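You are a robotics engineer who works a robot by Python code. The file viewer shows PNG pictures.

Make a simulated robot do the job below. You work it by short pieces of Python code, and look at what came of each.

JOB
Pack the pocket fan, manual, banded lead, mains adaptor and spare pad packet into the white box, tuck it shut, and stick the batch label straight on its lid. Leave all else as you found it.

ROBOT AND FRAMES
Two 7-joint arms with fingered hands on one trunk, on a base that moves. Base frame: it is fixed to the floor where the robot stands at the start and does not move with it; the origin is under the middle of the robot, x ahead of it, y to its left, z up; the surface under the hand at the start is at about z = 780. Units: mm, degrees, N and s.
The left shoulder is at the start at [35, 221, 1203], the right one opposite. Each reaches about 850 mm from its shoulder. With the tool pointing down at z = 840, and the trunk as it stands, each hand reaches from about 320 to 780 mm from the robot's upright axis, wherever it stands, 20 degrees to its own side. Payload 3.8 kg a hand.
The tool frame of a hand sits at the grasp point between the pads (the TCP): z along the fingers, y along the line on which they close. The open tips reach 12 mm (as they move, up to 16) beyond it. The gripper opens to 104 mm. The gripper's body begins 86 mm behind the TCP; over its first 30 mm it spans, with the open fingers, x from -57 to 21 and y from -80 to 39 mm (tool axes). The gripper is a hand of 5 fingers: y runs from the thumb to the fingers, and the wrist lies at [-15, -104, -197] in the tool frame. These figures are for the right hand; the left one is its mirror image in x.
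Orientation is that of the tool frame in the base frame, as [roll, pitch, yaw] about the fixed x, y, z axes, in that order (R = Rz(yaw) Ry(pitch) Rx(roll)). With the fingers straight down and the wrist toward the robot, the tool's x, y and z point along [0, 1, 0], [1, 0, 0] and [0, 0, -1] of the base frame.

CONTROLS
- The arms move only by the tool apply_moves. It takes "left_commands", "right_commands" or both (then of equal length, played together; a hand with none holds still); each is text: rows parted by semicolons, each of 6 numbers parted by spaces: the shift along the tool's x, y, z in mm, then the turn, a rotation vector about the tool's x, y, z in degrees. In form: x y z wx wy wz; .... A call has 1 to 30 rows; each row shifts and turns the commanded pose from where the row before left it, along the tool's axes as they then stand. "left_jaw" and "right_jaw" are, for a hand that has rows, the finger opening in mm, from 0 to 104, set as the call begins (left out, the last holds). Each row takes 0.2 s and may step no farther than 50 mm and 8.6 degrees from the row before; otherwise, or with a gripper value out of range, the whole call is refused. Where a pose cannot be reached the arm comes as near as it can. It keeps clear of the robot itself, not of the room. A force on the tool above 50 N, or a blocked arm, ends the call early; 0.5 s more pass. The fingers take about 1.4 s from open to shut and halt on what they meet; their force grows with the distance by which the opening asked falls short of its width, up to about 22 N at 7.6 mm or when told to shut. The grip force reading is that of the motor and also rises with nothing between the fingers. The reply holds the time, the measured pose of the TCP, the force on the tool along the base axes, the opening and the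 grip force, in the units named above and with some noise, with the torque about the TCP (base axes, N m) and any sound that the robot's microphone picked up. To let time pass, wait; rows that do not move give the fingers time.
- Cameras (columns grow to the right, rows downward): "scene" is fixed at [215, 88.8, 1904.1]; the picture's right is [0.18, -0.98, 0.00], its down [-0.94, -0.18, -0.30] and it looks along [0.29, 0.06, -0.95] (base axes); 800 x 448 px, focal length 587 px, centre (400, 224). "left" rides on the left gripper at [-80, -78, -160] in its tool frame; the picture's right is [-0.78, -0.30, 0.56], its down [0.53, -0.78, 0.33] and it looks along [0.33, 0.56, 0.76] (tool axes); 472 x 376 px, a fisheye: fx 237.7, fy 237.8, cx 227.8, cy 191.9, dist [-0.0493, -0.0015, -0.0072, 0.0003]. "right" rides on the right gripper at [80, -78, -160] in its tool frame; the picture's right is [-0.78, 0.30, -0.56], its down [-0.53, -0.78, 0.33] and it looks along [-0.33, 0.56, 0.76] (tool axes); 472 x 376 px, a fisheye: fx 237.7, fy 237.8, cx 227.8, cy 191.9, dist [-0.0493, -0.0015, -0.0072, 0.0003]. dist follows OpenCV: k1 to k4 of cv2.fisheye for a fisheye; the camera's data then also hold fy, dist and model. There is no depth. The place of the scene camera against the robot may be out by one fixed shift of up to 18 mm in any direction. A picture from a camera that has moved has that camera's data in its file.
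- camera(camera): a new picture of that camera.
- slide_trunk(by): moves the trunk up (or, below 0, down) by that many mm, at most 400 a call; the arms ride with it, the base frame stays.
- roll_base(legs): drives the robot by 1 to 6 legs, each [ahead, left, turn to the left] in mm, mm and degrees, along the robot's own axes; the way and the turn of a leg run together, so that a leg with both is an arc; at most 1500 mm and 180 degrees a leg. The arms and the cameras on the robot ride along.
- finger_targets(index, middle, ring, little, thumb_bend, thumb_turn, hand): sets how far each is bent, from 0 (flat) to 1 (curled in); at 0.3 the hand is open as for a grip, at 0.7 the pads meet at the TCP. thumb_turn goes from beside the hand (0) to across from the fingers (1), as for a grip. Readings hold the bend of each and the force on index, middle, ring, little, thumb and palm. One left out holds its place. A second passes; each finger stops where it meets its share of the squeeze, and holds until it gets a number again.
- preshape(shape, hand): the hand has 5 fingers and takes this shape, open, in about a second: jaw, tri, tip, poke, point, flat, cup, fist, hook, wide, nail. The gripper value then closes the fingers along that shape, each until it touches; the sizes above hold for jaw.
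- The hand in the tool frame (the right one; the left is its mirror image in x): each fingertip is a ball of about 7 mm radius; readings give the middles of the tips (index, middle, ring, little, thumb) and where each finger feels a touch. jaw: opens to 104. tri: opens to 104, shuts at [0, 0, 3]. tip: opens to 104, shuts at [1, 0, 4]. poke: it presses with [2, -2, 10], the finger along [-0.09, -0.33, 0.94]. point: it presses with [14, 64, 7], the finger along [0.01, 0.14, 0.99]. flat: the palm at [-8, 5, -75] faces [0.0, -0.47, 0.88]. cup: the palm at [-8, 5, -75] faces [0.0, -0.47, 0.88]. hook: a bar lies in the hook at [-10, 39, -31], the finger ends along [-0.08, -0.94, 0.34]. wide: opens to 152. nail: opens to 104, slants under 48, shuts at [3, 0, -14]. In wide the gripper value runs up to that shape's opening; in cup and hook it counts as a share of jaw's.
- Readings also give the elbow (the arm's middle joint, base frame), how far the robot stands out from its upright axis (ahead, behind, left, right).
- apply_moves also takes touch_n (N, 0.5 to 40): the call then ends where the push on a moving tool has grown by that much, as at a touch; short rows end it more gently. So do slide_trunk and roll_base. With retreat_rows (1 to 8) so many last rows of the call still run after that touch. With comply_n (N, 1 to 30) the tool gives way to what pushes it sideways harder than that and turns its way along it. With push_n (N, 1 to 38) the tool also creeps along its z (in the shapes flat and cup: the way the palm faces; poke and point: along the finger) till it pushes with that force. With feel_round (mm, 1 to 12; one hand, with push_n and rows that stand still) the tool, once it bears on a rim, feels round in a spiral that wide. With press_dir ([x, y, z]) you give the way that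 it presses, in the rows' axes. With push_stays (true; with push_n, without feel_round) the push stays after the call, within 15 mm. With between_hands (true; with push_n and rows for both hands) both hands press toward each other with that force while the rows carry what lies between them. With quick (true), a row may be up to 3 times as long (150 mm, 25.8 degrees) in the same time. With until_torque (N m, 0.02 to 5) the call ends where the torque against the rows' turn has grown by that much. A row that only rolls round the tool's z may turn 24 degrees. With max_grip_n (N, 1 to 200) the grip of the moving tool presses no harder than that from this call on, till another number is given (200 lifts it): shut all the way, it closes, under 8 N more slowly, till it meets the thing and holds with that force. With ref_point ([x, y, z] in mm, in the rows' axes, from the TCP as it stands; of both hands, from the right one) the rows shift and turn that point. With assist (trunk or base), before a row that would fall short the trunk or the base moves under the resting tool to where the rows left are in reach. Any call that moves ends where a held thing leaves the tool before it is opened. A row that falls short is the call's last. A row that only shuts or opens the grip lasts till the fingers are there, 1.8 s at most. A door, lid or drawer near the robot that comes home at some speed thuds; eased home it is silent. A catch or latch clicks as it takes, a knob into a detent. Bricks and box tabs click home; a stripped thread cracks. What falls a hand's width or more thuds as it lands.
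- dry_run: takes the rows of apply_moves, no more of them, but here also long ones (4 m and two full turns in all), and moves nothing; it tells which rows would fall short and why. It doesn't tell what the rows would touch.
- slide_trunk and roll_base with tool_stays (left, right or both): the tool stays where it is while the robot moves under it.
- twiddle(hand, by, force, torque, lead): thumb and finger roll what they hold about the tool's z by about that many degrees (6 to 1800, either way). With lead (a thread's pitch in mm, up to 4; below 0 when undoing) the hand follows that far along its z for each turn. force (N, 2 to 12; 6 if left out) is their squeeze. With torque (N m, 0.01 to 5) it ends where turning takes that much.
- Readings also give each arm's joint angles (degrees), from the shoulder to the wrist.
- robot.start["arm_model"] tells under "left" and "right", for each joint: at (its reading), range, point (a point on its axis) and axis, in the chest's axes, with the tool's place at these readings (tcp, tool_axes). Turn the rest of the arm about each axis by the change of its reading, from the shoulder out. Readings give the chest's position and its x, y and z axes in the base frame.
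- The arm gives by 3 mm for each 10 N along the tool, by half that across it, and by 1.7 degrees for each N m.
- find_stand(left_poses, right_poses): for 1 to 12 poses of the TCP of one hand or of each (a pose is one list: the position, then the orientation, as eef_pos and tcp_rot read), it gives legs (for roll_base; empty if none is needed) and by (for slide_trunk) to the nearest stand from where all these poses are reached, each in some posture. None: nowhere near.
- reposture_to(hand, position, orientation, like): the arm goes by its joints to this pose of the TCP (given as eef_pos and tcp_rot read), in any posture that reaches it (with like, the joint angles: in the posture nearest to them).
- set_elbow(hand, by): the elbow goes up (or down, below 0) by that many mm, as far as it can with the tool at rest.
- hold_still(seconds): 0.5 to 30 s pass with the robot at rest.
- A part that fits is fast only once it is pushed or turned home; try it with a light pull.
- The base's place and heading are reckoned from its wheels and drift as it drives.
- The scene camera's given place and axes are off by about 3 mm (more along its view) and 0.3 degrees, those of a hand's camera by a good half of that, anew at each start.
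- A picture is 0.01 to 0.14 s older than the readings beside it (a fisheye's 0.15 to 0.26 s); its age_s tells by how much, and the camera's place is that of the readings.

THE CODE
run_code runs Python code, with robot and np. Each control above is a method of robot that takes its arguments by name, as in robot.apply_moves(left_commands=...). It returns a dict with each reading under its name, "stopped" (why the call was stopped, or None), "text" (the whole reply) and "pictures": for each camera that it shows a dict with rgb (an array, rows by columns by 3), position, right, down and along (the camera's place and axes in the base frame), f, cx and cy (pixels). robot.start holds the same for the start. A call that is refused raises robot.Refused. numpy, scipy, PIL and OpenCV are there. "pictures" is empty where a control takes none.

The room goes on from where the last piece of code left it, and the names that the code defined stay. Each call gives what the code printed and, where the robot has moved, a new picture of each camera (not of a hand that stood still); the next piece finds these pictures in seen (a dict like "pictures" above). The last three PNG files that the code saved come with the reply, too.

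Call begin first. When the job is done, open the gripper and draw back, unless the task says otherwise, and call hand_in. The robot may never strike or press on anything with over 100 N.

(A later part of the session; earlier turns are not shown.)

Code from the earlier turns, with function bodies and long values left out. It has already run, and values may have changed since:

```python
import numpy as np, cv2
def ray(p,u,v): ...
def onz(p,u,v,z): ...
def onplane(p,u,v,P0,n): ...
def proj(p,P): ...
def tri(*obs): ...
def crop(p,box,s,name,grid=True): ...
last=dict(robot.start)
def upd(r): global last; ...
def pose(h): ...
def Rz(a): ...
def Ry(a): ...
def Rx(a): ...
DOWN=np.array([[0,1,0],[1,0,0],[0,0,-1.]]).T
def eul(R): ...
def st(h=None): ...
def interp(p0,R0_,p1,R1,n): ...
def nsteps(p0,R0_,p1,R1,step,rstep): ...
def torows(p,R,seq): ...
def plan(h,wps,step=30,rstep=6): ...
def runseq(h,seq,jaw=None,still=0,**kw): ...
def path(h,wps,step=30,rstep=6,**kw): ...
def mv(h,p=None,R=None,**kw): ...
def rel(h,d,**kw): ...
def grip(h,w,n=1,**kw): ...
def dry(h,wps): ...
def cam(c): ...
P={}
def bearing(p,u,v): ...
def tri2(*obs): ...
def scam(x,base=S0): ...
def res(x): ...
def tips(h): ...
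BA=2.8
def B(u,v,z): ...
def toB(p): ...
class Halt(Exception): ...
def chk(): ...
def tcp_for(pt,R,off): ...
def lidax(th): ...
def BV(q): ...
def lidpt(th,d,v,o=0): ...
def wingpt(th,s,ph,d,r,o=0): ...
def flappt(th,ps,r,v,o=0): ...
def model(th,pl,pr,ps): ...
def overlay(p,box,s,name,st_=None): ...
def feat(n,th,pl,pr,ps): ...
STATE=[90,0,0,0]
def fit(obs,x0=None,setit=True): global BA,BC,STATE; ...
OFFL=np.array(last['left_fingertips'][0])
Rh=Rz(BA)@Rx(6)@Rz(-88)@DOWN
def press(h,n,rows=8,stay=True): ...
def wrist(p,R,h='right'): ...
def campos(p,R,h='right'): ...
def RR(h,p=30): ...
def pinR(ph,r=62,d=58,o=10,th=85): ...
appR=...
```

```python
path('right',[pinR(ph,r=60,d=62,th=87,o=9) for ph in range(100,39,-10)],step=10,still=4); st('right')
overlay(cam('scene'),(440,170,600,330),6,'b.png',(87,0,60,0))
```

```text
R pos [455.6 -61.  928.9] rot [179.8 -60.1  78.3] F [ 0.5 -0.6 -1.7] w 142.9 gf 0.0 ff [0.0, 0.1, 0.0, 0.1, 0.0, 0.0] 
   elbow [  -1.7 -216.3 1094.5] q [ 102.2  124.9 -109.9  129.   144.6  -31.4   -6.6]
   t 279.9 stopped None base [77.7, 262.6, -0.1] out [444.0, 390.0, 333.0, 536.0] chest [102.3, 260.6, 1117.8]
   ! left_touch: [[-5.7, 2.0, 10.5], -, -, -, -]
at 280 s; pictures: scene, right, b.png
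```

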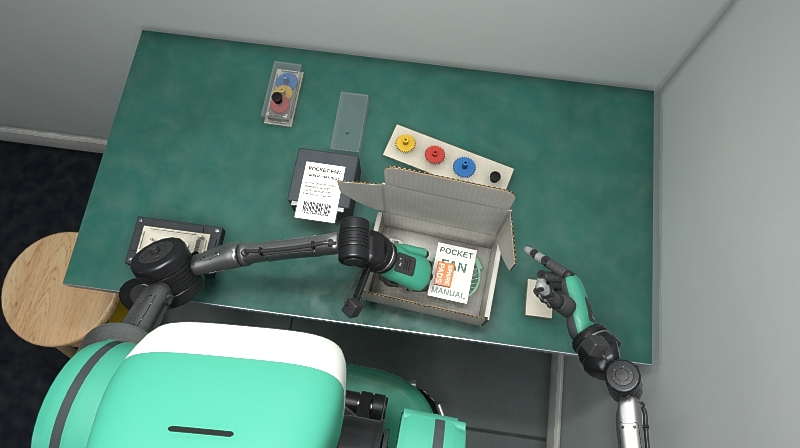

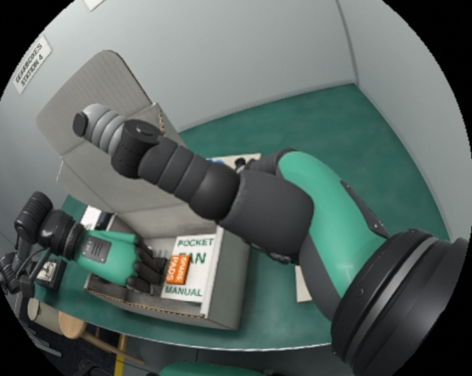

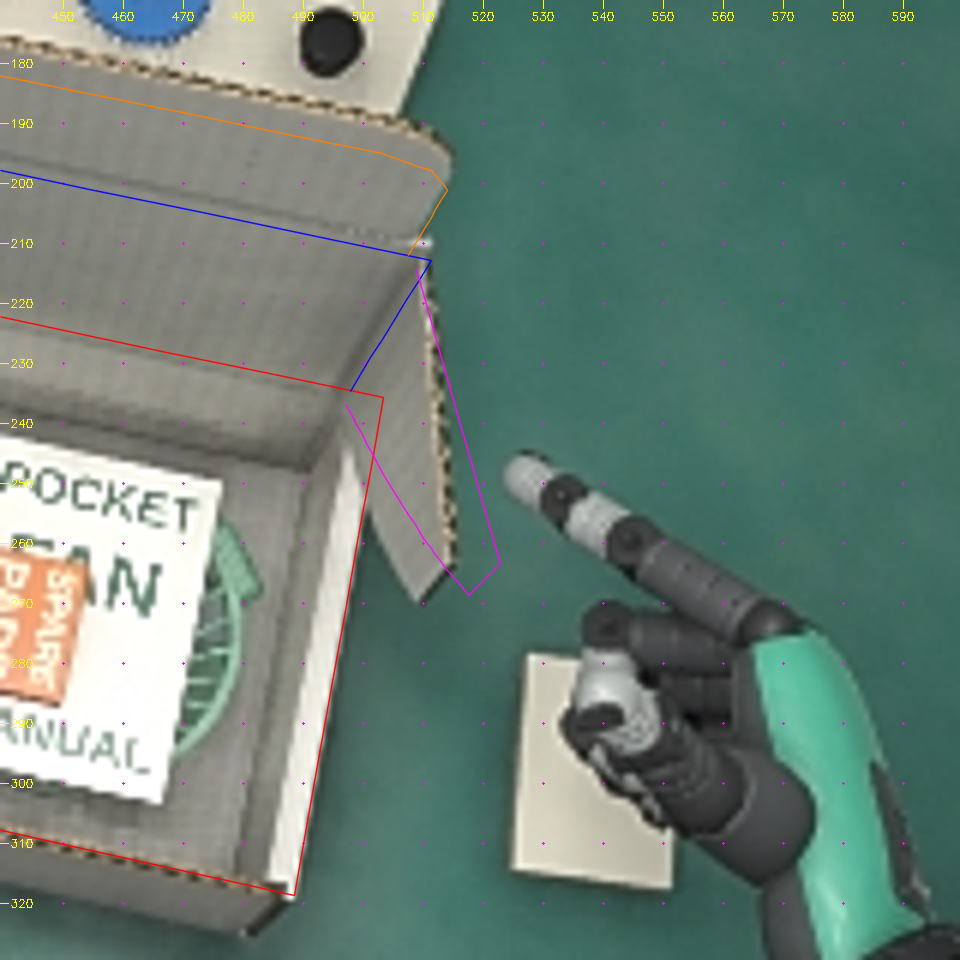

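```python
S=seen['scene']
fit([(S,'FL',358.2,290),(S,'FR',488.5,319),(S,'TR',510.5,210),(S,'WRt',515,263.7),(S,'WRc',509.3,269.7),(S,'PR',513,193.5)])
path('right',[pinR(ph,r=58,d=68,th=90,o=9) for ph in range(50,136,6)]+[pinR(135,r=58,d=68,th=90,o=9)],step=8,still=5); st()
overlay(cam('scene'),(420,160,580,320),6,'a.png',(90,0,135,0))
path('right',[pinR(ph,r=58,d=68,th=90,o=9) for ph in range(125,59,-10)],step=10,still=6); st('right')
overlay(cam('scene'),(420,160,580,320),6,'b.png',(90,0,90,0))
```

```text
pose [478.5  90.8  -2.3] lid,wL,wR,flap [89.1  1.  70.6 -0.2] res 0.9
L pos [442.1 134.7 793.8] rot [-174.5   -0.3   -0.4] F [-1.5  3.9 11.7] w 0.0 gf 0.0 ff [11.7, 0.0, 0.1, 0.0, 0.1, 0.0] 
   elbow [365.5 527.2 924.8] q [ 58.6  14.2 -68.9 105.   58.4 -75.3 -12.8]
R pos [447.   16.7 937.6] rot [179.7 -59.9  89.7] F [-0.9 -1.   0.8] w 144.1 gf 0.5 ff [1.2, 0.0, 0.0, 0.0, 0.1, 0.1] 
   elbow [  29.1 -228.1 1103.9] q [ 100.3  118.1 -108.   134.6  142.4  -30.7   -4.3]
   t 284.8 stopped None base [77.8, 262.7, -0.1] out [433.0, 390.0, 334.0, 557.0] chest [102.8, 263.4, 1118.0]
   ! left_touch: [[-5.1, 3.3, 9.4], -, -, -, -]
   ! right_touch: [[5.6, 64.5, 6.7], -, -, -, -]
R pos [441.9 -46.9 936.7] rot [179.7 -60.1  83. ] F [ 0.3 -0.2  0.4] w 144.8 gf 0.1 ff [0.0, 0.0, 0.0, 0.0, 0.1, 0.1] 
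   elbow [  -2.8 -214.7 1097.6] q [ 101.5  125.5 -107.9  130.3  145.2  -35.5   -7.5]
   t 288.2 stopped None base [77.7, 262.7, -0.1] out [429.0, 390.0, 334.0, 535.0] chest [103.7, 260.5, 1117.3]
   ! left_touch: [[-7.4, -8.3, 6.9], [15.1, 39.0, -24.3], -, -, -]
at 288 s; pictures: scene, right, left, a.png, b.png
```

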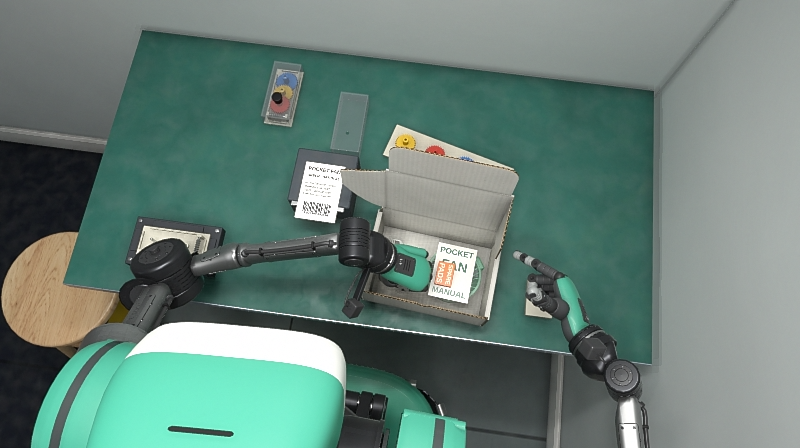

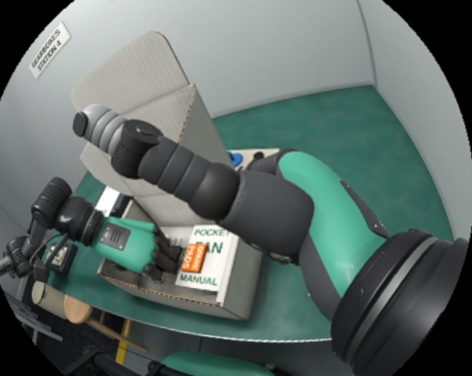

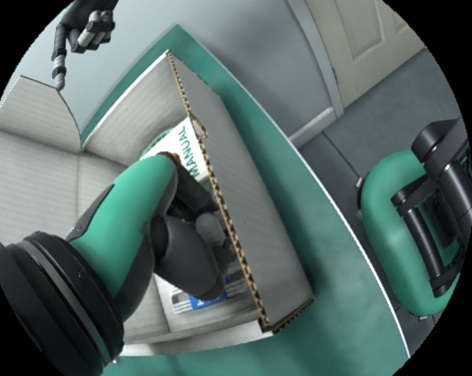

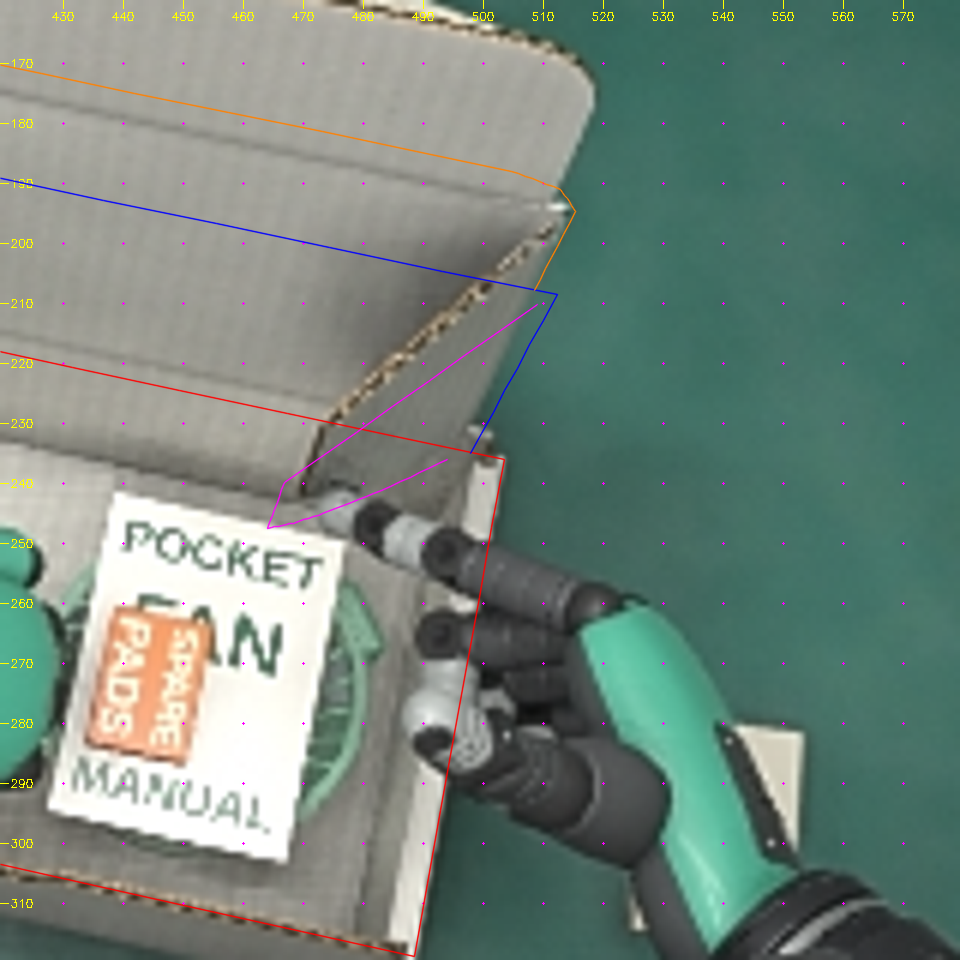

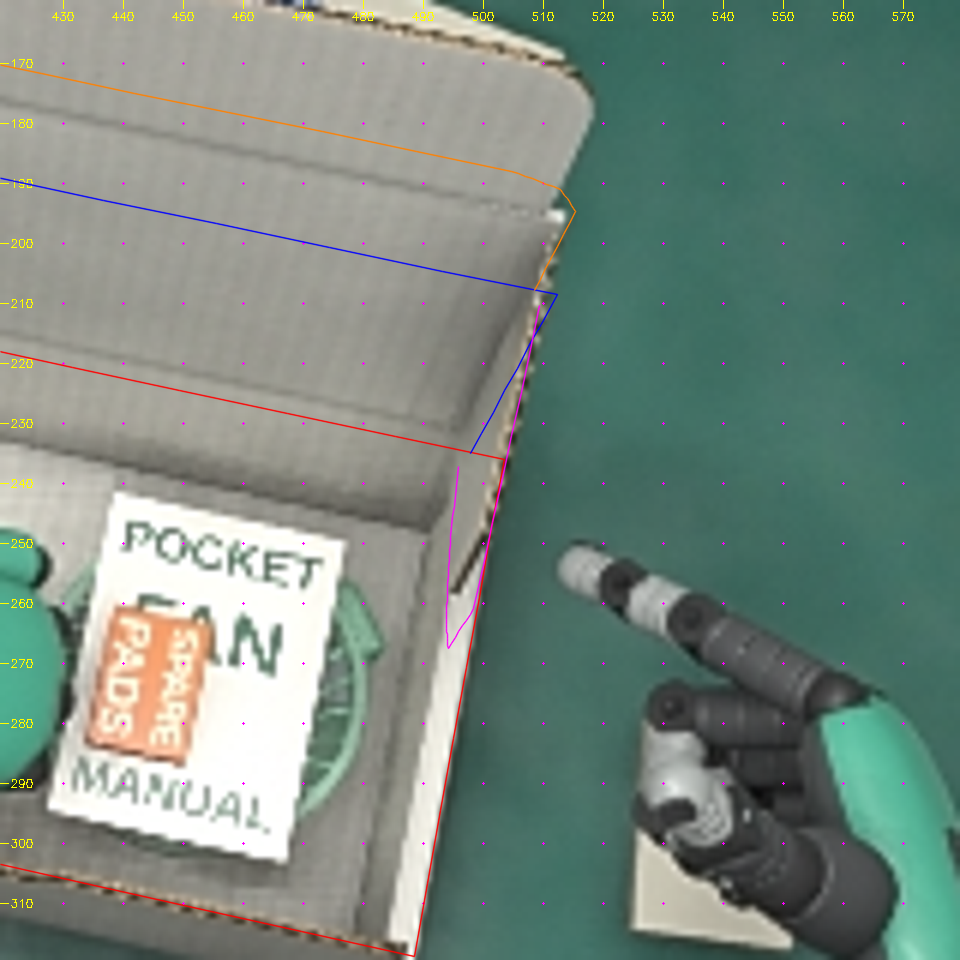

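```python
st('left'); print(last['left_bend'],last['left_fingertips'],toB(tips('left')[0]))
S=cam('scene'); pL=cam('left'); pR=cam('right')
overlay(S,(320,130,560,330),5,'a.png',(99,0,88,0)); overlay(pL,(0,20,260,260),4,'b.png',(99,0,88,0))
```

```text
L pos [444.1 130.5 789.2] rot [-174.8   -0.2   -0.2] F [ 0.3 -1.1  6.9] w 0.0 gf 0.1 ff [6.1, 1.0, 0.0, 0.1, 0.0, 0.1] 
   elbow [362.8 527.5 924.7] q [ 58.3  14.  -69.2 104.5  58.  -74.7 -13.1]
   t 288.2 stopped None base [77.7, 262.7, -0.1] out [429.0, 390.0, 334.0, 535.0] chest [103.7, 260.5, 1117.3]
   ! left_touch: [[-7.4, -8.3, 6.9], [15.1, 39.0, -24.3], -, -, -]
[0.74, 0.93, 0.95, 0.96, 1.0, 1.0] [[-4.5, -8.3, -0.8], [9.2, -2.6, -46.8], [25.1, -7.2, -54.9], [38.1, -8.2, -61.2], [-5.0, -3.7, -41.5]] [-40.8  46.3 790.7]
at 288 s; pictures: a.png, b.png
```

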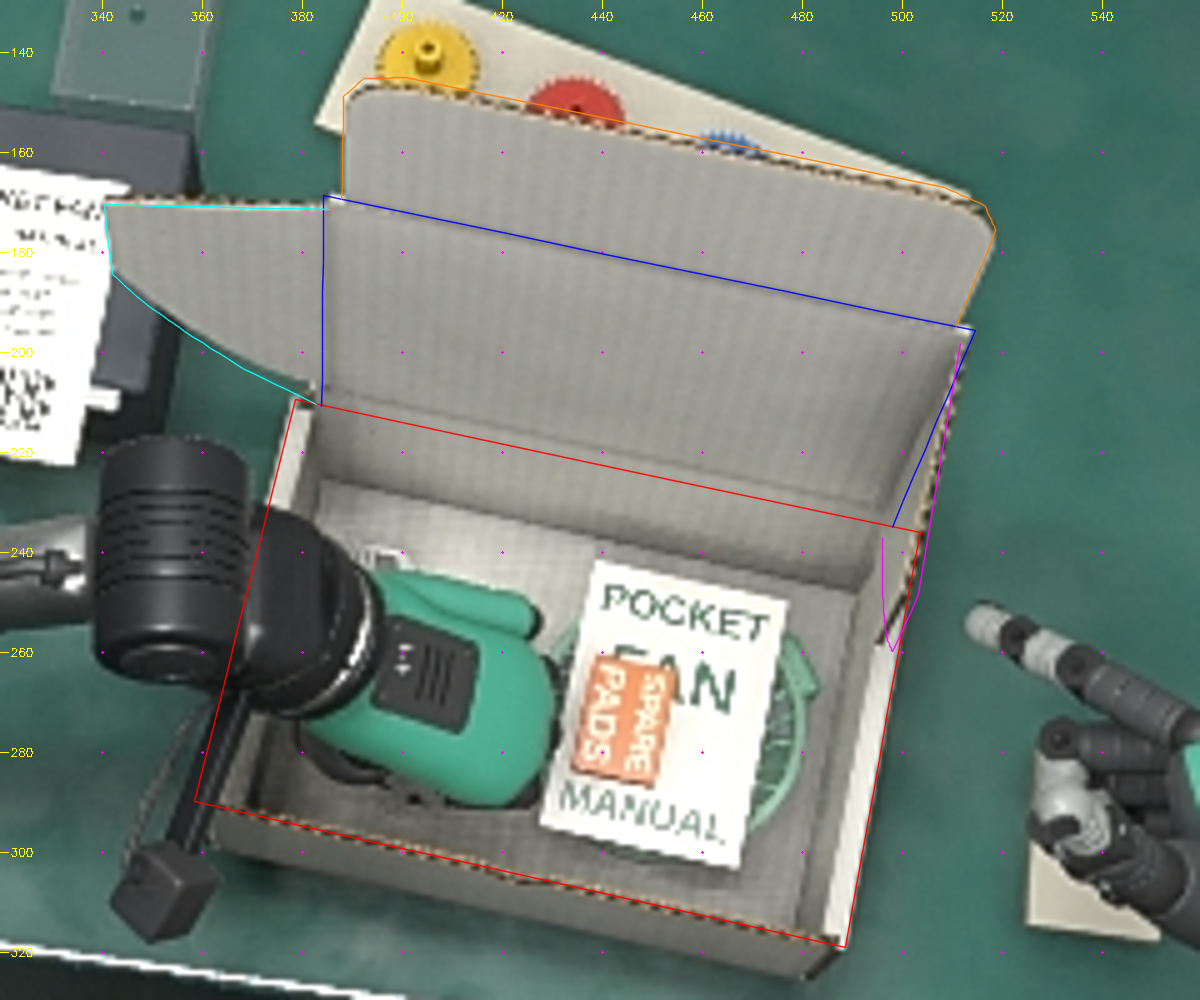

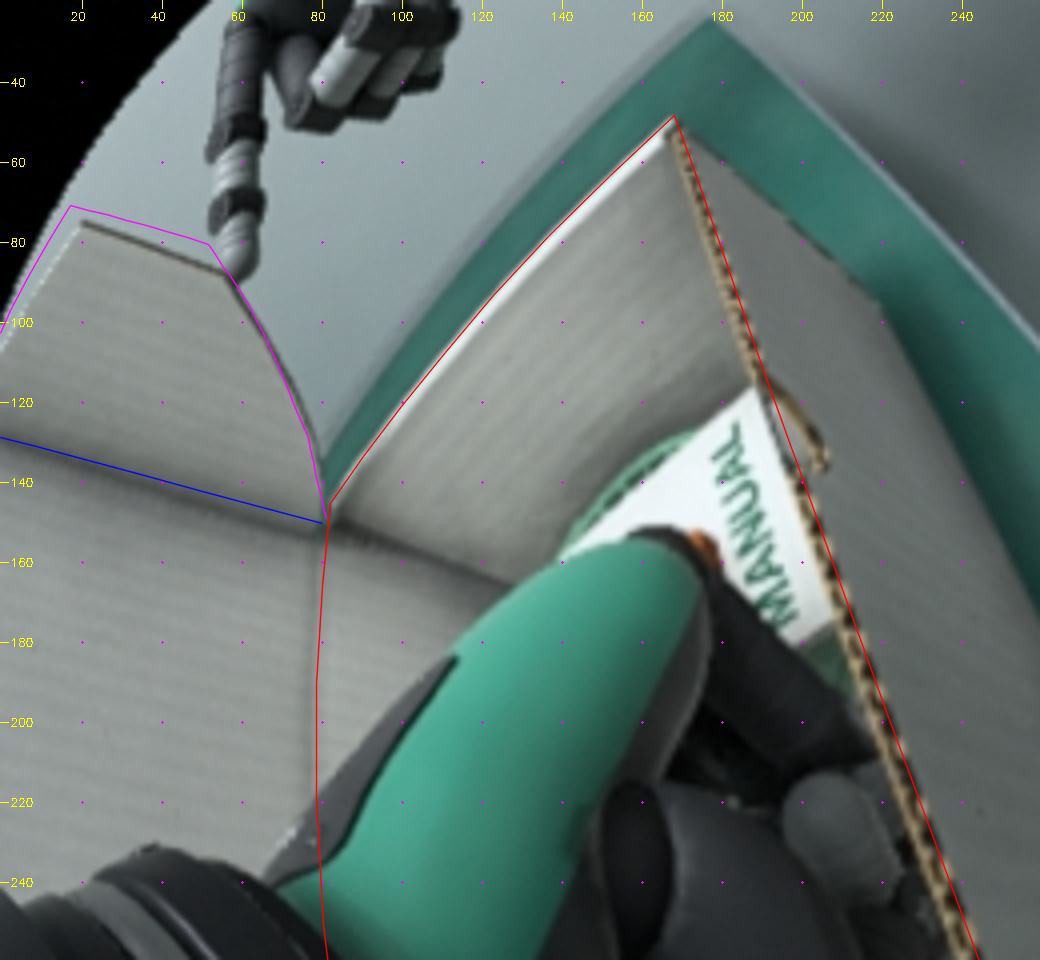

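```python
UH=82
path('right',[pinR(ph,r=54,d=70,th=98,o=9) for ph in list(range(72,141,6))+[141]],step=8,still=5); st()
overlay(cam('scene'),(420,140,580,300),6,'a.png',(98,0,141,0))
path('right',[pinR(ph,r=58,d=70,th=98,o=9) for ph in range(130,59,-10)],step=10,still=2); st('right')
rel('left',[0,0,20],step=5); mv('left',tcp_for(B(-34,42,915),Rh,OFFL),Rh,step=12); st('left')
overlay(cam('scene'),(420,140,580,300),6,'b.png',(98,0,95,0))
```

```text
L pos [444.1 130.4 789. ] rot [-174.8   -0.2   -0.2] F [ 0.8 -2.   9.1] w 0.0 gf 0.2 ff [9.1, 0.0, 0.1, 0.1, 0.0, 0.0] 
   elbow [362.8 527.5 924.7] q [ 58.3  14.  -69.2 104.5  58.  -74.7 -13.1]
R pos [469.2  16.3 945.3] rot [180.  -60.   89.3] F [-1.7 -2.6 -0.2] w 144.6 gf 1.8 ff [3.3, 0.0, 0.1, 0.0, 0.0, 0.1] 
   elbow [  52.7 -242.2 1103.5] q [  99.4  113.4 -105.1  131.9  142.7  -29.5   -1.4]
   t 292.4 stopped None base [77.8, 262.7, -0.1] out [456.0, 390.0, 333.0, 566.0] chest [103.4, 260.1, 1117.2]
   ! left_touch: [[-6.8, -8.1, 7.2], -, -, -, -]
   ! right_touch: [[6.3, 64.5, 6.9], -, -, -, -]
R pos [461.6 -47.5 944.5] rot [-179.   -59.9   81.4] F [ 0.3 -0.5  0.7] w 144.7 gf 0.1 ff [0.0, 0.0, 0.0, 0.0, 0.1, 0.1] 
   elbow [  13.8 -222.7 1101.7] q [ 102.8  121.3 -107.7  127.7  143.4  -34.4   -3.4]
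   t 295.4 stopped None base [77.7, 262.7, -0.1] out [450.0, 390.0, 333.0, 545.0] chest [101.8, 261.3, 1122.5]
   ! left_touch: [[-7.2, -7.6, 7.3], [15.3, 39.0, -24.4], -, -, -]
L pos [449.3 139.5 923. ] rot [-174.1   -0.2   -0.3] F [-0.4 -0.4  0. ] w 0.0 gf 0.0 ff [0.1, 0.0, 0.0, 0.0, 0.0, 0.0] 
   elbow [402.6 509.1 977.7] q [ 69.1  10.4 -59.6 108.2  68.4 -88.8  -6.7]
   t 299.0 stopped None base [77.7, 262.7, -0.1] out [450.0, 390.0, 334.0, 545.0] chest [102.2, 261.3, 1122.4]
at 299 s; pictures: scene, right, left, a.png, b.png
```

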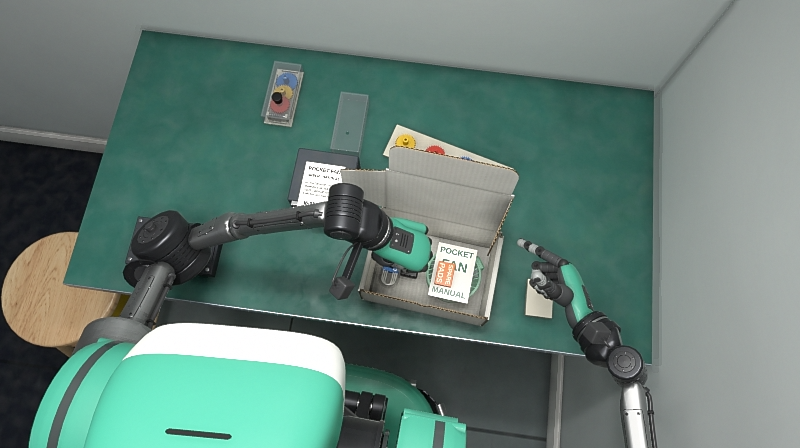

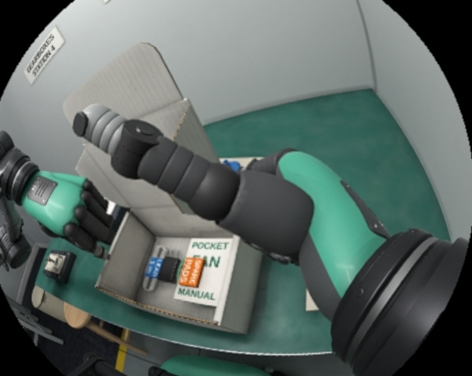

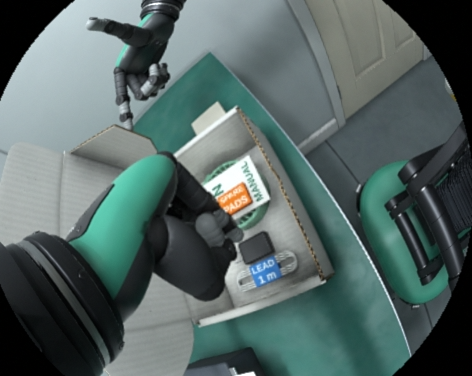

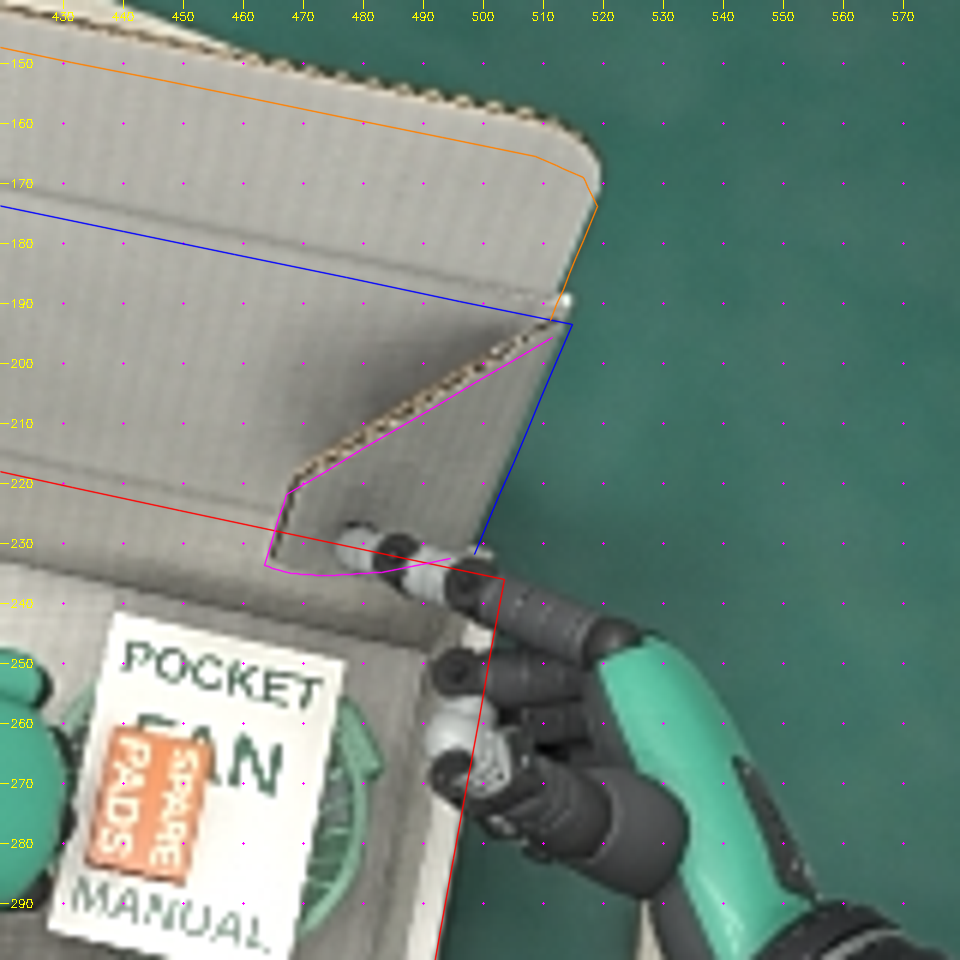

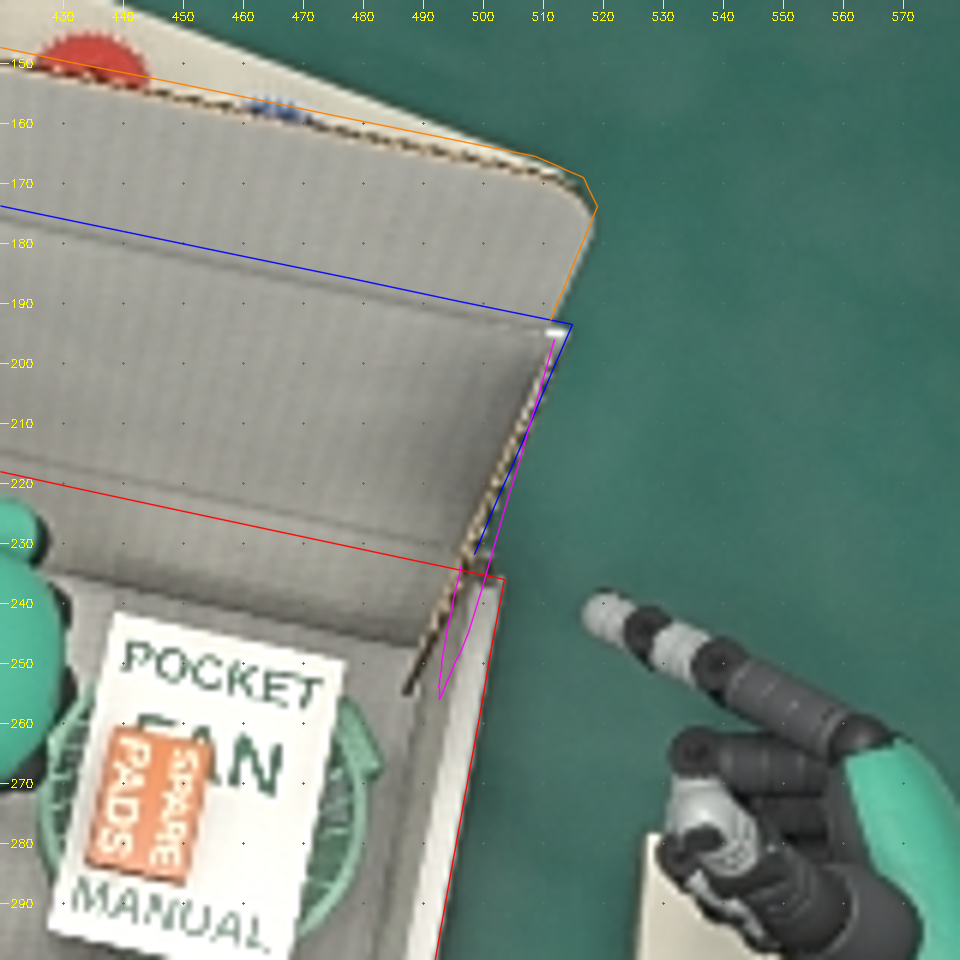

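```python
mv('right',pose('right')[0]+[0,-50,10],None,step=20)
path('left',[(tcp_for(B(-34,150,935),Rh,OFFL),Rh),([470,330,950],Rz(-70)@DOWN)],step=25); chk()
upd(robot.roll_base(legs=[[-90,0,0]],tool_stays='both')); st()
upd(robot.slide_trunk(by=50,tool_stays='both')); st()
upd(robot.preshape(shape='poke',hand='right'))
P['R17']=cam('right');P['L12']=cam('left');P['S7']=cam('scene')
overlay(P['R17'],(20,60,320,376),4,'a.png',(97,0,103,0));overlay(P['L12'],(130,0,430,260),4,'b.png',(97,0,103,0));overlay(P['S7'],(320,130,580,330),5,'c.png',(97,0,103,0))
```

```text
L pos [467.4 330.9 950.5] rot [-179.8   -0.2   20.1] F [-0.2  0.3 -1.2] w 0.0 gf 0.0 ff [0.0, 0.1, 0.0, 0.1, 0.0, 0.1] 
   elbow [254.5 647.8 984.3] q [ 62.2  37.5 -38.6 111.1  77.6 -86.6 -13.8]
R pos [459.9 -98.5 956.4] rot [-179.   -59.9   81.4] F [-0.3 -0.8 -0.3] w 144.7 gf 0.1 ff [0.0, 0.0, 0.0, 0.1, 0.1, 0.0] 
   elbow [   8.  -252.1 1101.8] q [ 106.5  103.5 -107.1  106.4  149.7  -38.6   -4.7]
   t 305.0 stopped None base [-13.1, 260.8, -0.3] out [545.0, 330.0, 462.0, 584.0] chest [9.7, 261.1, 1121.8]
L pos [467.1 330.9 949.8] rot [-179.8   -0.1   20.1] F [ 0.1 -0.4  0.2] w 0.0 gf 0.2 ff [0.0, 0.0, 0.0, 0.1, 0.0, 0.1] 
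   elbow [ 228.   646.7 1027.1] q [ 54.8  37.9 -42.1 107.2  74.6 -80.1 -19. ]
R pos [460.2 -98.7 955.9] rot [-178.8  -59.9   81.2] F [-0.4  0.6 -0.7] w 144.7 gf 0.1 ff [0.1, 0.0, 0.0, 0.1, 0.0, 0.0] 
   elbow [  23.8 -251.9 1152.7] q [ 104.8   97.1 -118.2  100.1  161.5  -34.9  -19.3]
   t 306.5 stopped None base [-13.0, 260.8, -0.3] out [545.0, 330.0, 464.0, 581.0] chest [-7.9, 260.9, 1175.2]
at 308 s; pictures: scene, right, left, a.png, b.png, c.png
```

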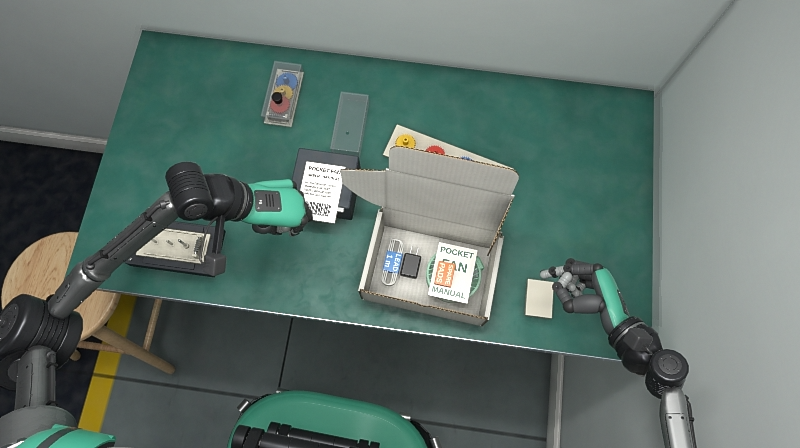

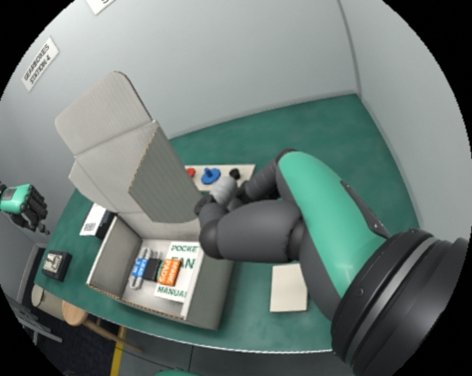

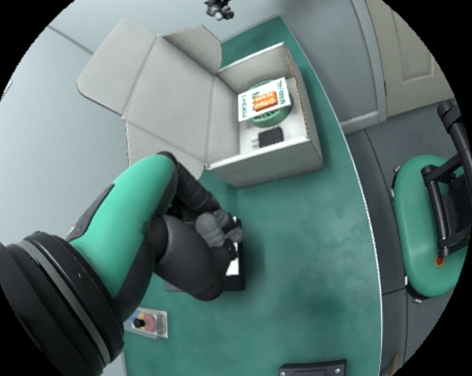

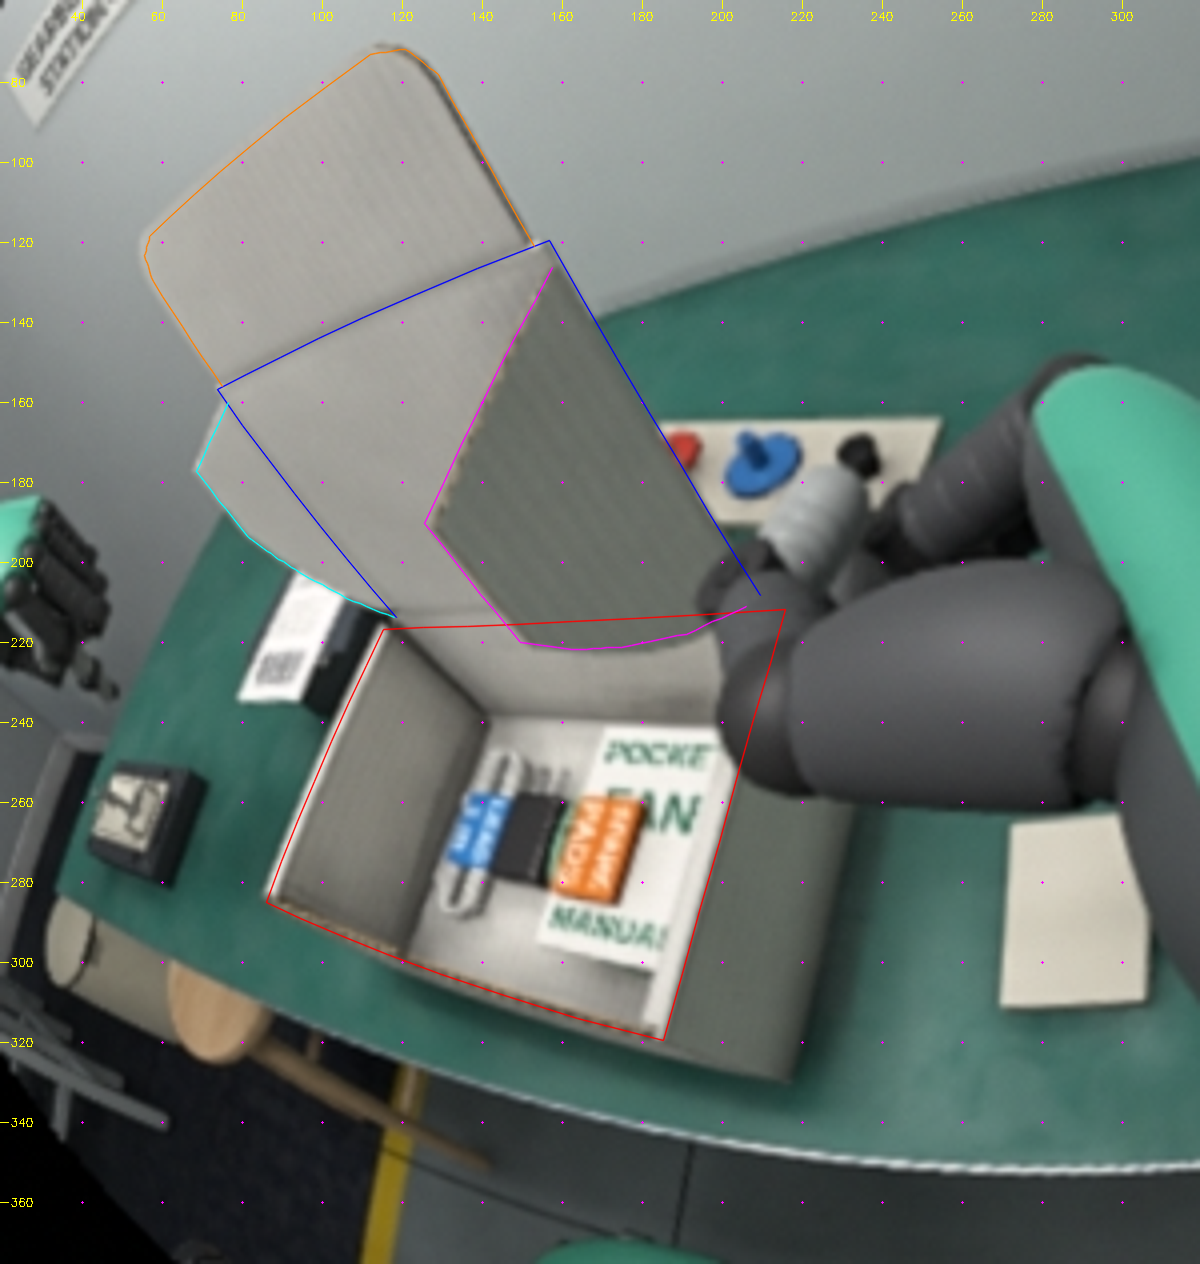

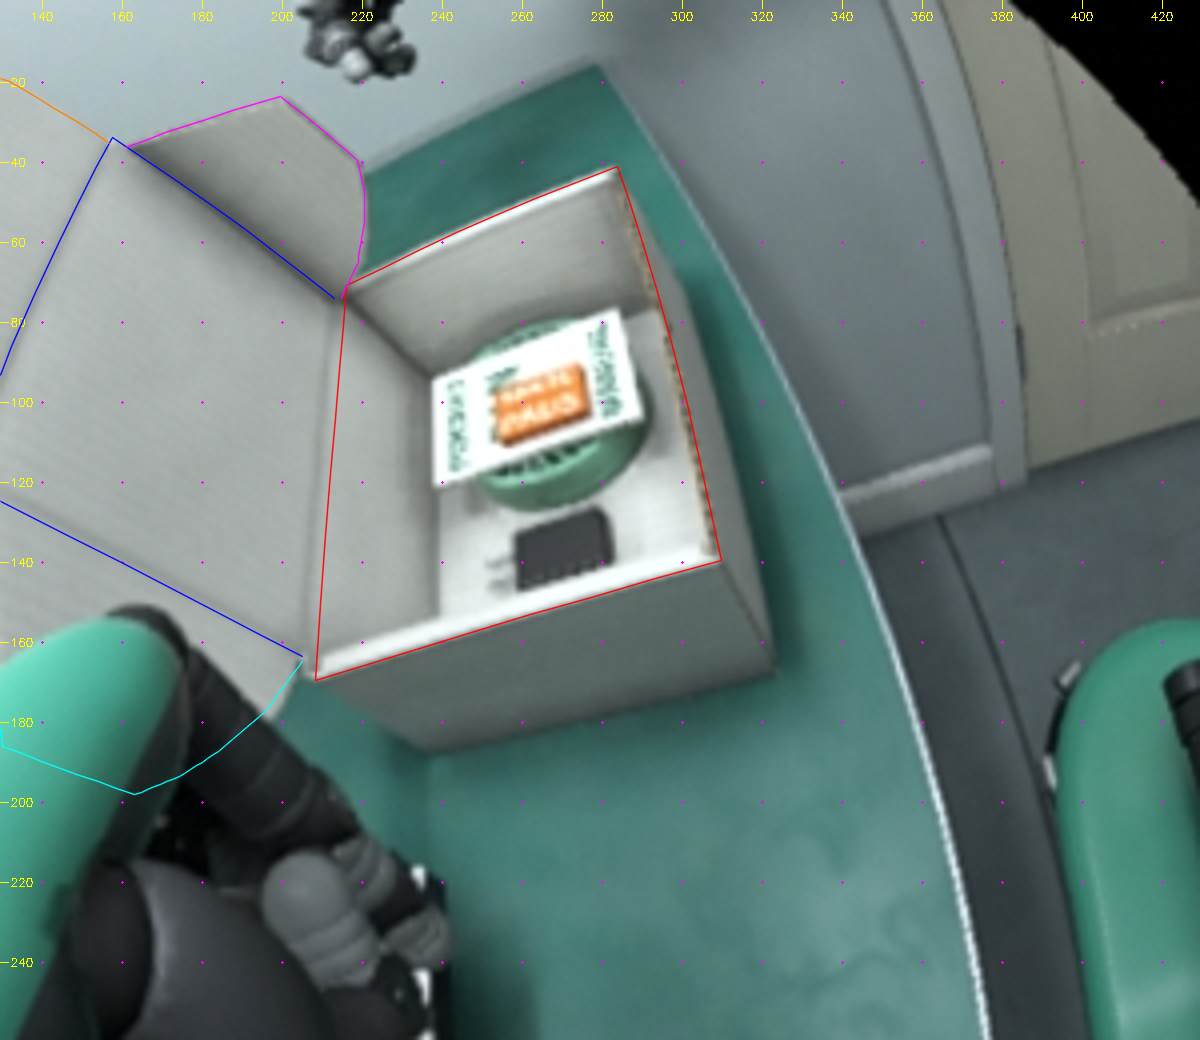

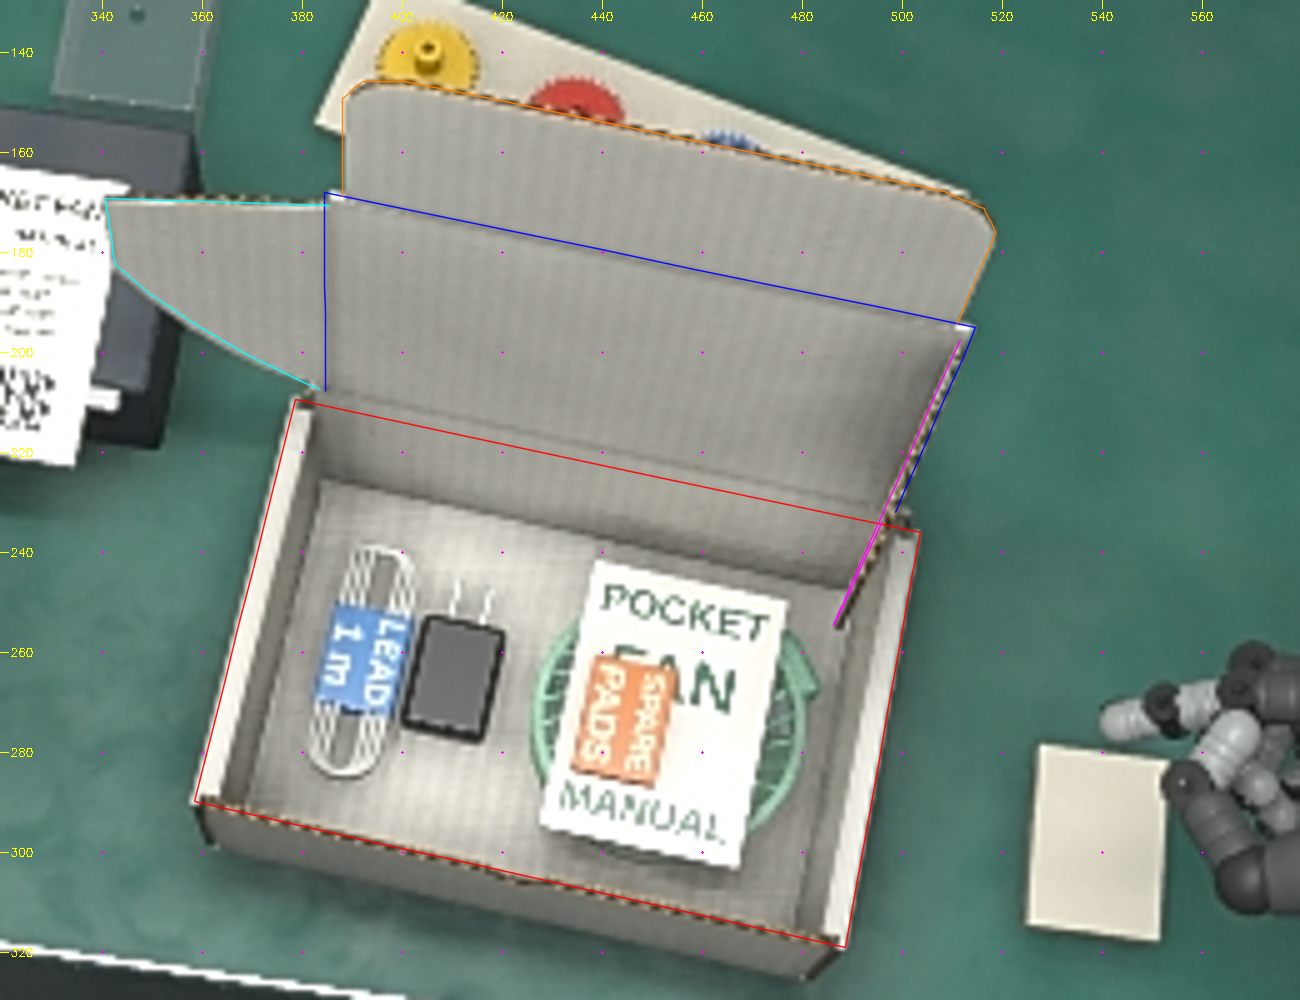

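```python
STATE=[97,0,103,0]
OFFR=np.array(last['right_fingertips'][0]); print(OFFR)
Rh=Rz(BA+77)@Ry(-6)@DOWN
print(Rh)
wp=[([440,-90,950],Rz(50)@Ry(-20)@DOWN),(tcp_for(B(-50,-60,935),Rh,OFFR),Rh),(tcp_for(B(-40,38,915),Rh,OFFR),Rh)]
dry('right',wp+[(tcp_for(B(-38,38,790),Rh,OFFR),Rh)])
path('right',wp,step=25); st('right'); chk()
mv('right',tcp_for(B(-38,38,805),Rh,OFFR),Rh,step=8,touch_n=4); st('right'); chk()
mv('right',tcp_for(B(-38,38,785),Rh,OFFR),Rh,step=2,touch_n=3); st('right'); print(toB(tips('right')[0]))
```

```text
[1.9 7.3 3.5]
[[-1.   0.3  0. ]
 [ 0.3  1.   0.1]
 [ 0.   0.1 -1. ]]
every row is in reach
right fingertips at the last pose, as now bent (base frame): [[441.0, 131.0, 789.0], [448.0, 114.0, 833.0], [462.0, 105.0, 843.0], [474.0, 99.0, 848.0], [432.0, 123.0, 831.0]]
R pos [438.  122.3 916.8] rot [174.    0.2 164.7] F [-0.6  0.3 -0.1] w 0.0 gf 0.1 ff [0.0, 0.0, 0.1, 0.0, 0.0, 0.1] 
   elbow [ 181.6 -212.2 1189.2] q [ 110.1   64.2 -116.3  112.5  120.   -39.   -45.4]
   t 313.3 stopped None base [-13.0, 260.8, -0.3] out [545.0, 330.0, 464.0, 547.0] chest [-7.0, 259.3, 1172.8]
R pos [443.6 123.  808.4] rot [174.    0.2 164.6] F [-0.8  0.7 -0.3] w 0.0 gf 0.0 ff [0.0, 0.0, 0.0, 0.0, 0.0, 0.0] 
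   elbow [ 208.3 -196.4 1147.6] q [  92.9   58.1 -115.3  103.   120.6  -29.   -56.8]
   t 318.1 stopped None base [-13.0, 260.8, -0.3] out [545.0, 330.0, 464.0, 530.0] chest [-8.4, 261.1, 1176.1]
STOP: stopped in row 9 (right hand): the force on the tool changed by as much as was asked; the commanded pose now lies on the row's line, as far along as the tool got
R pos [442.7 123.4 793.3] rot [174.    0.2 164.7] F [-0.1  0.3  0.2] w 0.0 gf 0.1 ff [0.1, 0.0, 0.1, 0.0, 0.0, 0.0] 
   elbow [ 209.6 -190.6 1139.3] q [  90.4   57.4 -114.6  101.7  120.7  -28.1  -58.1]
   t 320.5 stopped stopped in row 9 (right hand): the force on the tool changed by as much as was asked; the commanded pose now lies on the row's line, as far along as the tool got base [-13.0, 260.8, -0.3] out [545.0, 330.0, 464.0, 528.0] chest [-8.3, 261.0, 1176.1]
[-41.2  30.2 791.2]
at 321 s; pictures: scene, right
```

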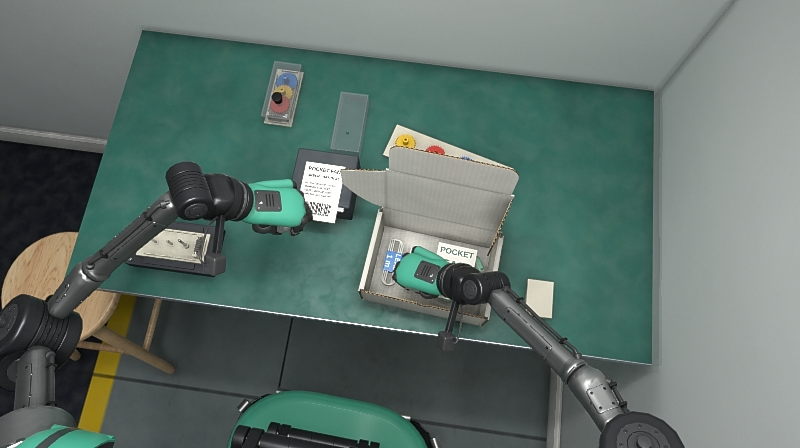

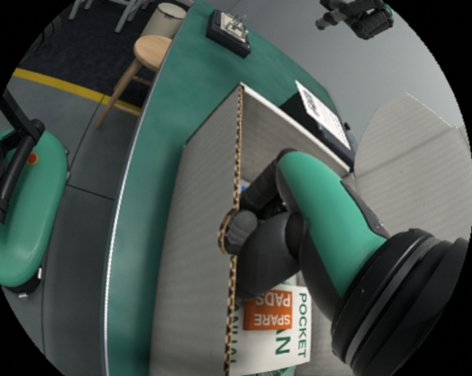

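```python
grip('left',104,max_grip_n=200)
upd(robot.finger_targets(hand='left',index=0.3,middle=0.95,ring=0.95,little=0.95,thumb_bend=0.3,thumb_turn=0.0)); upd(robot.hold_still(seconds=1)); print(last['left_fingertips'],last['left_bend'])
OFFL=np.array(last['left_fingertips'][0])
HSL=np.array([[0,0,-1],[0,1,0],[1,0,0.]]).T
def RL(h,p=30): return Rz(BA-h)@Ry(p)@HSL
def pinL(ph,r=62,d=58,o=10,th=97):
    R=RL(np.interp(ph,[0,40,100,160],[70,80,92,92])); return (tcp_for(BV(wingpt(th,1,ph,d,r,o)),R,OFFL),R)
RsL=RL(70)
appL=[(tcp_for(B(45,240,950),RsL,OFFL),RsL),(tcp_for(B(112,215,935),RsL,OFFL),RsL),(tcp_for(B(112,170,932),RsL,OFFL),RsL)]
dry('left',appL+[pinL(ph) for ph in range(0,161,20)])
path('left',appL[:1],step=20); st('left'); chk()
path('left',appL[1:],step=12,still=1); st('left'); print([toB(t) for t in tips('left')])
press('right',7); st('right')
overlay(cam('scene'),(260,130,560,330),4,'b.png',STATE)
```

```text
[[-6.1, 55.9, 4.1], [9.4, -12.2, -48.3], [23.9, -14.1, -54.6], [36.2, -14.2, -58.4], [-56.4, -56.1, -10.7]] [0.32, 0.95, 0.95, 0.95, 0.32, 0.64]
every row is in reach
left fingertips at the last pose, as now bent (base frame): [[539.0, 138.0, 934.0], [475.0, 197.0, 948.0], [474.0, 209.0, 938.0], [474.0, 219.0, 930.0], [426.0, 135.0, 985.0]]
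L pos [477.9 318.3 947.8] rot [-179.5   60.1  108.2] F [0.  0.  0.3] w 141.5 gf 0.1 ff [0.0, 0.0, 0.1, 0.0, 0.0, 0.0] 
   elbow [ 57.7 603.5 906.9] q [  6.1  26.5 -15.9 128.8  27.7 -50.9  72.1]
   t 327.3 stopped None base [-13.0, 260.8, -0.3] out [555.0, 330.0, 414.0, 528.0] chest [-8.6, 260.9, 1176.2]
L pos [542.4 245.1 928.7] rot [179.5  59.8 107.3] F [-1.2  0.3  0.4] w 141.4 gf 0.2 ff [0.0, 0.1, 0.0, 0.1, 0.0, 0.1] 
   elbow [121.2 535.2 898.2] q [ 19.3  13.3 -25.5 110.9  18.5 -49.3  71.2]
   t 330.0 stopped None base [-13.0, 260.8, -0.3] out [620.0, 330.0, 340.0, 528.0] chest [-8.5, 261.1, 1176.1]
[array([112.6, 170.4, 932.4]), array([ 30.2, 196.2, 944.8]), array([ 24.1, 207.6, 935.4]), array([ 20.2, 216.5, 928. ]), array([  26.4,  161.1, 1061.8])]
R pos [442.5 123.7 793. ] rot [173.8  -0.1 164.6] F [-1.9 -0.1  7.3] w 0.0 gf 0.1 ff [7.1, 0.0, 0.0, 0.1, 0.1, 0.1] 
   elbow [ 211.  -192.2 1139.4] q [  89.7   57.3 -113.8  101.1  121.3  -28.5  -58.7]
   t 332.0 stopped None base [-13.1, 260.8, -0.3] out [619.0, 330.0, 340.0, 527.0] chest [-8.3, 261.7, 1175.5]
   ! right_touch: [[5.1, 3.3, 10.7], -, -, -, -]
at 332 s; pictures: scene, left, b.png
```

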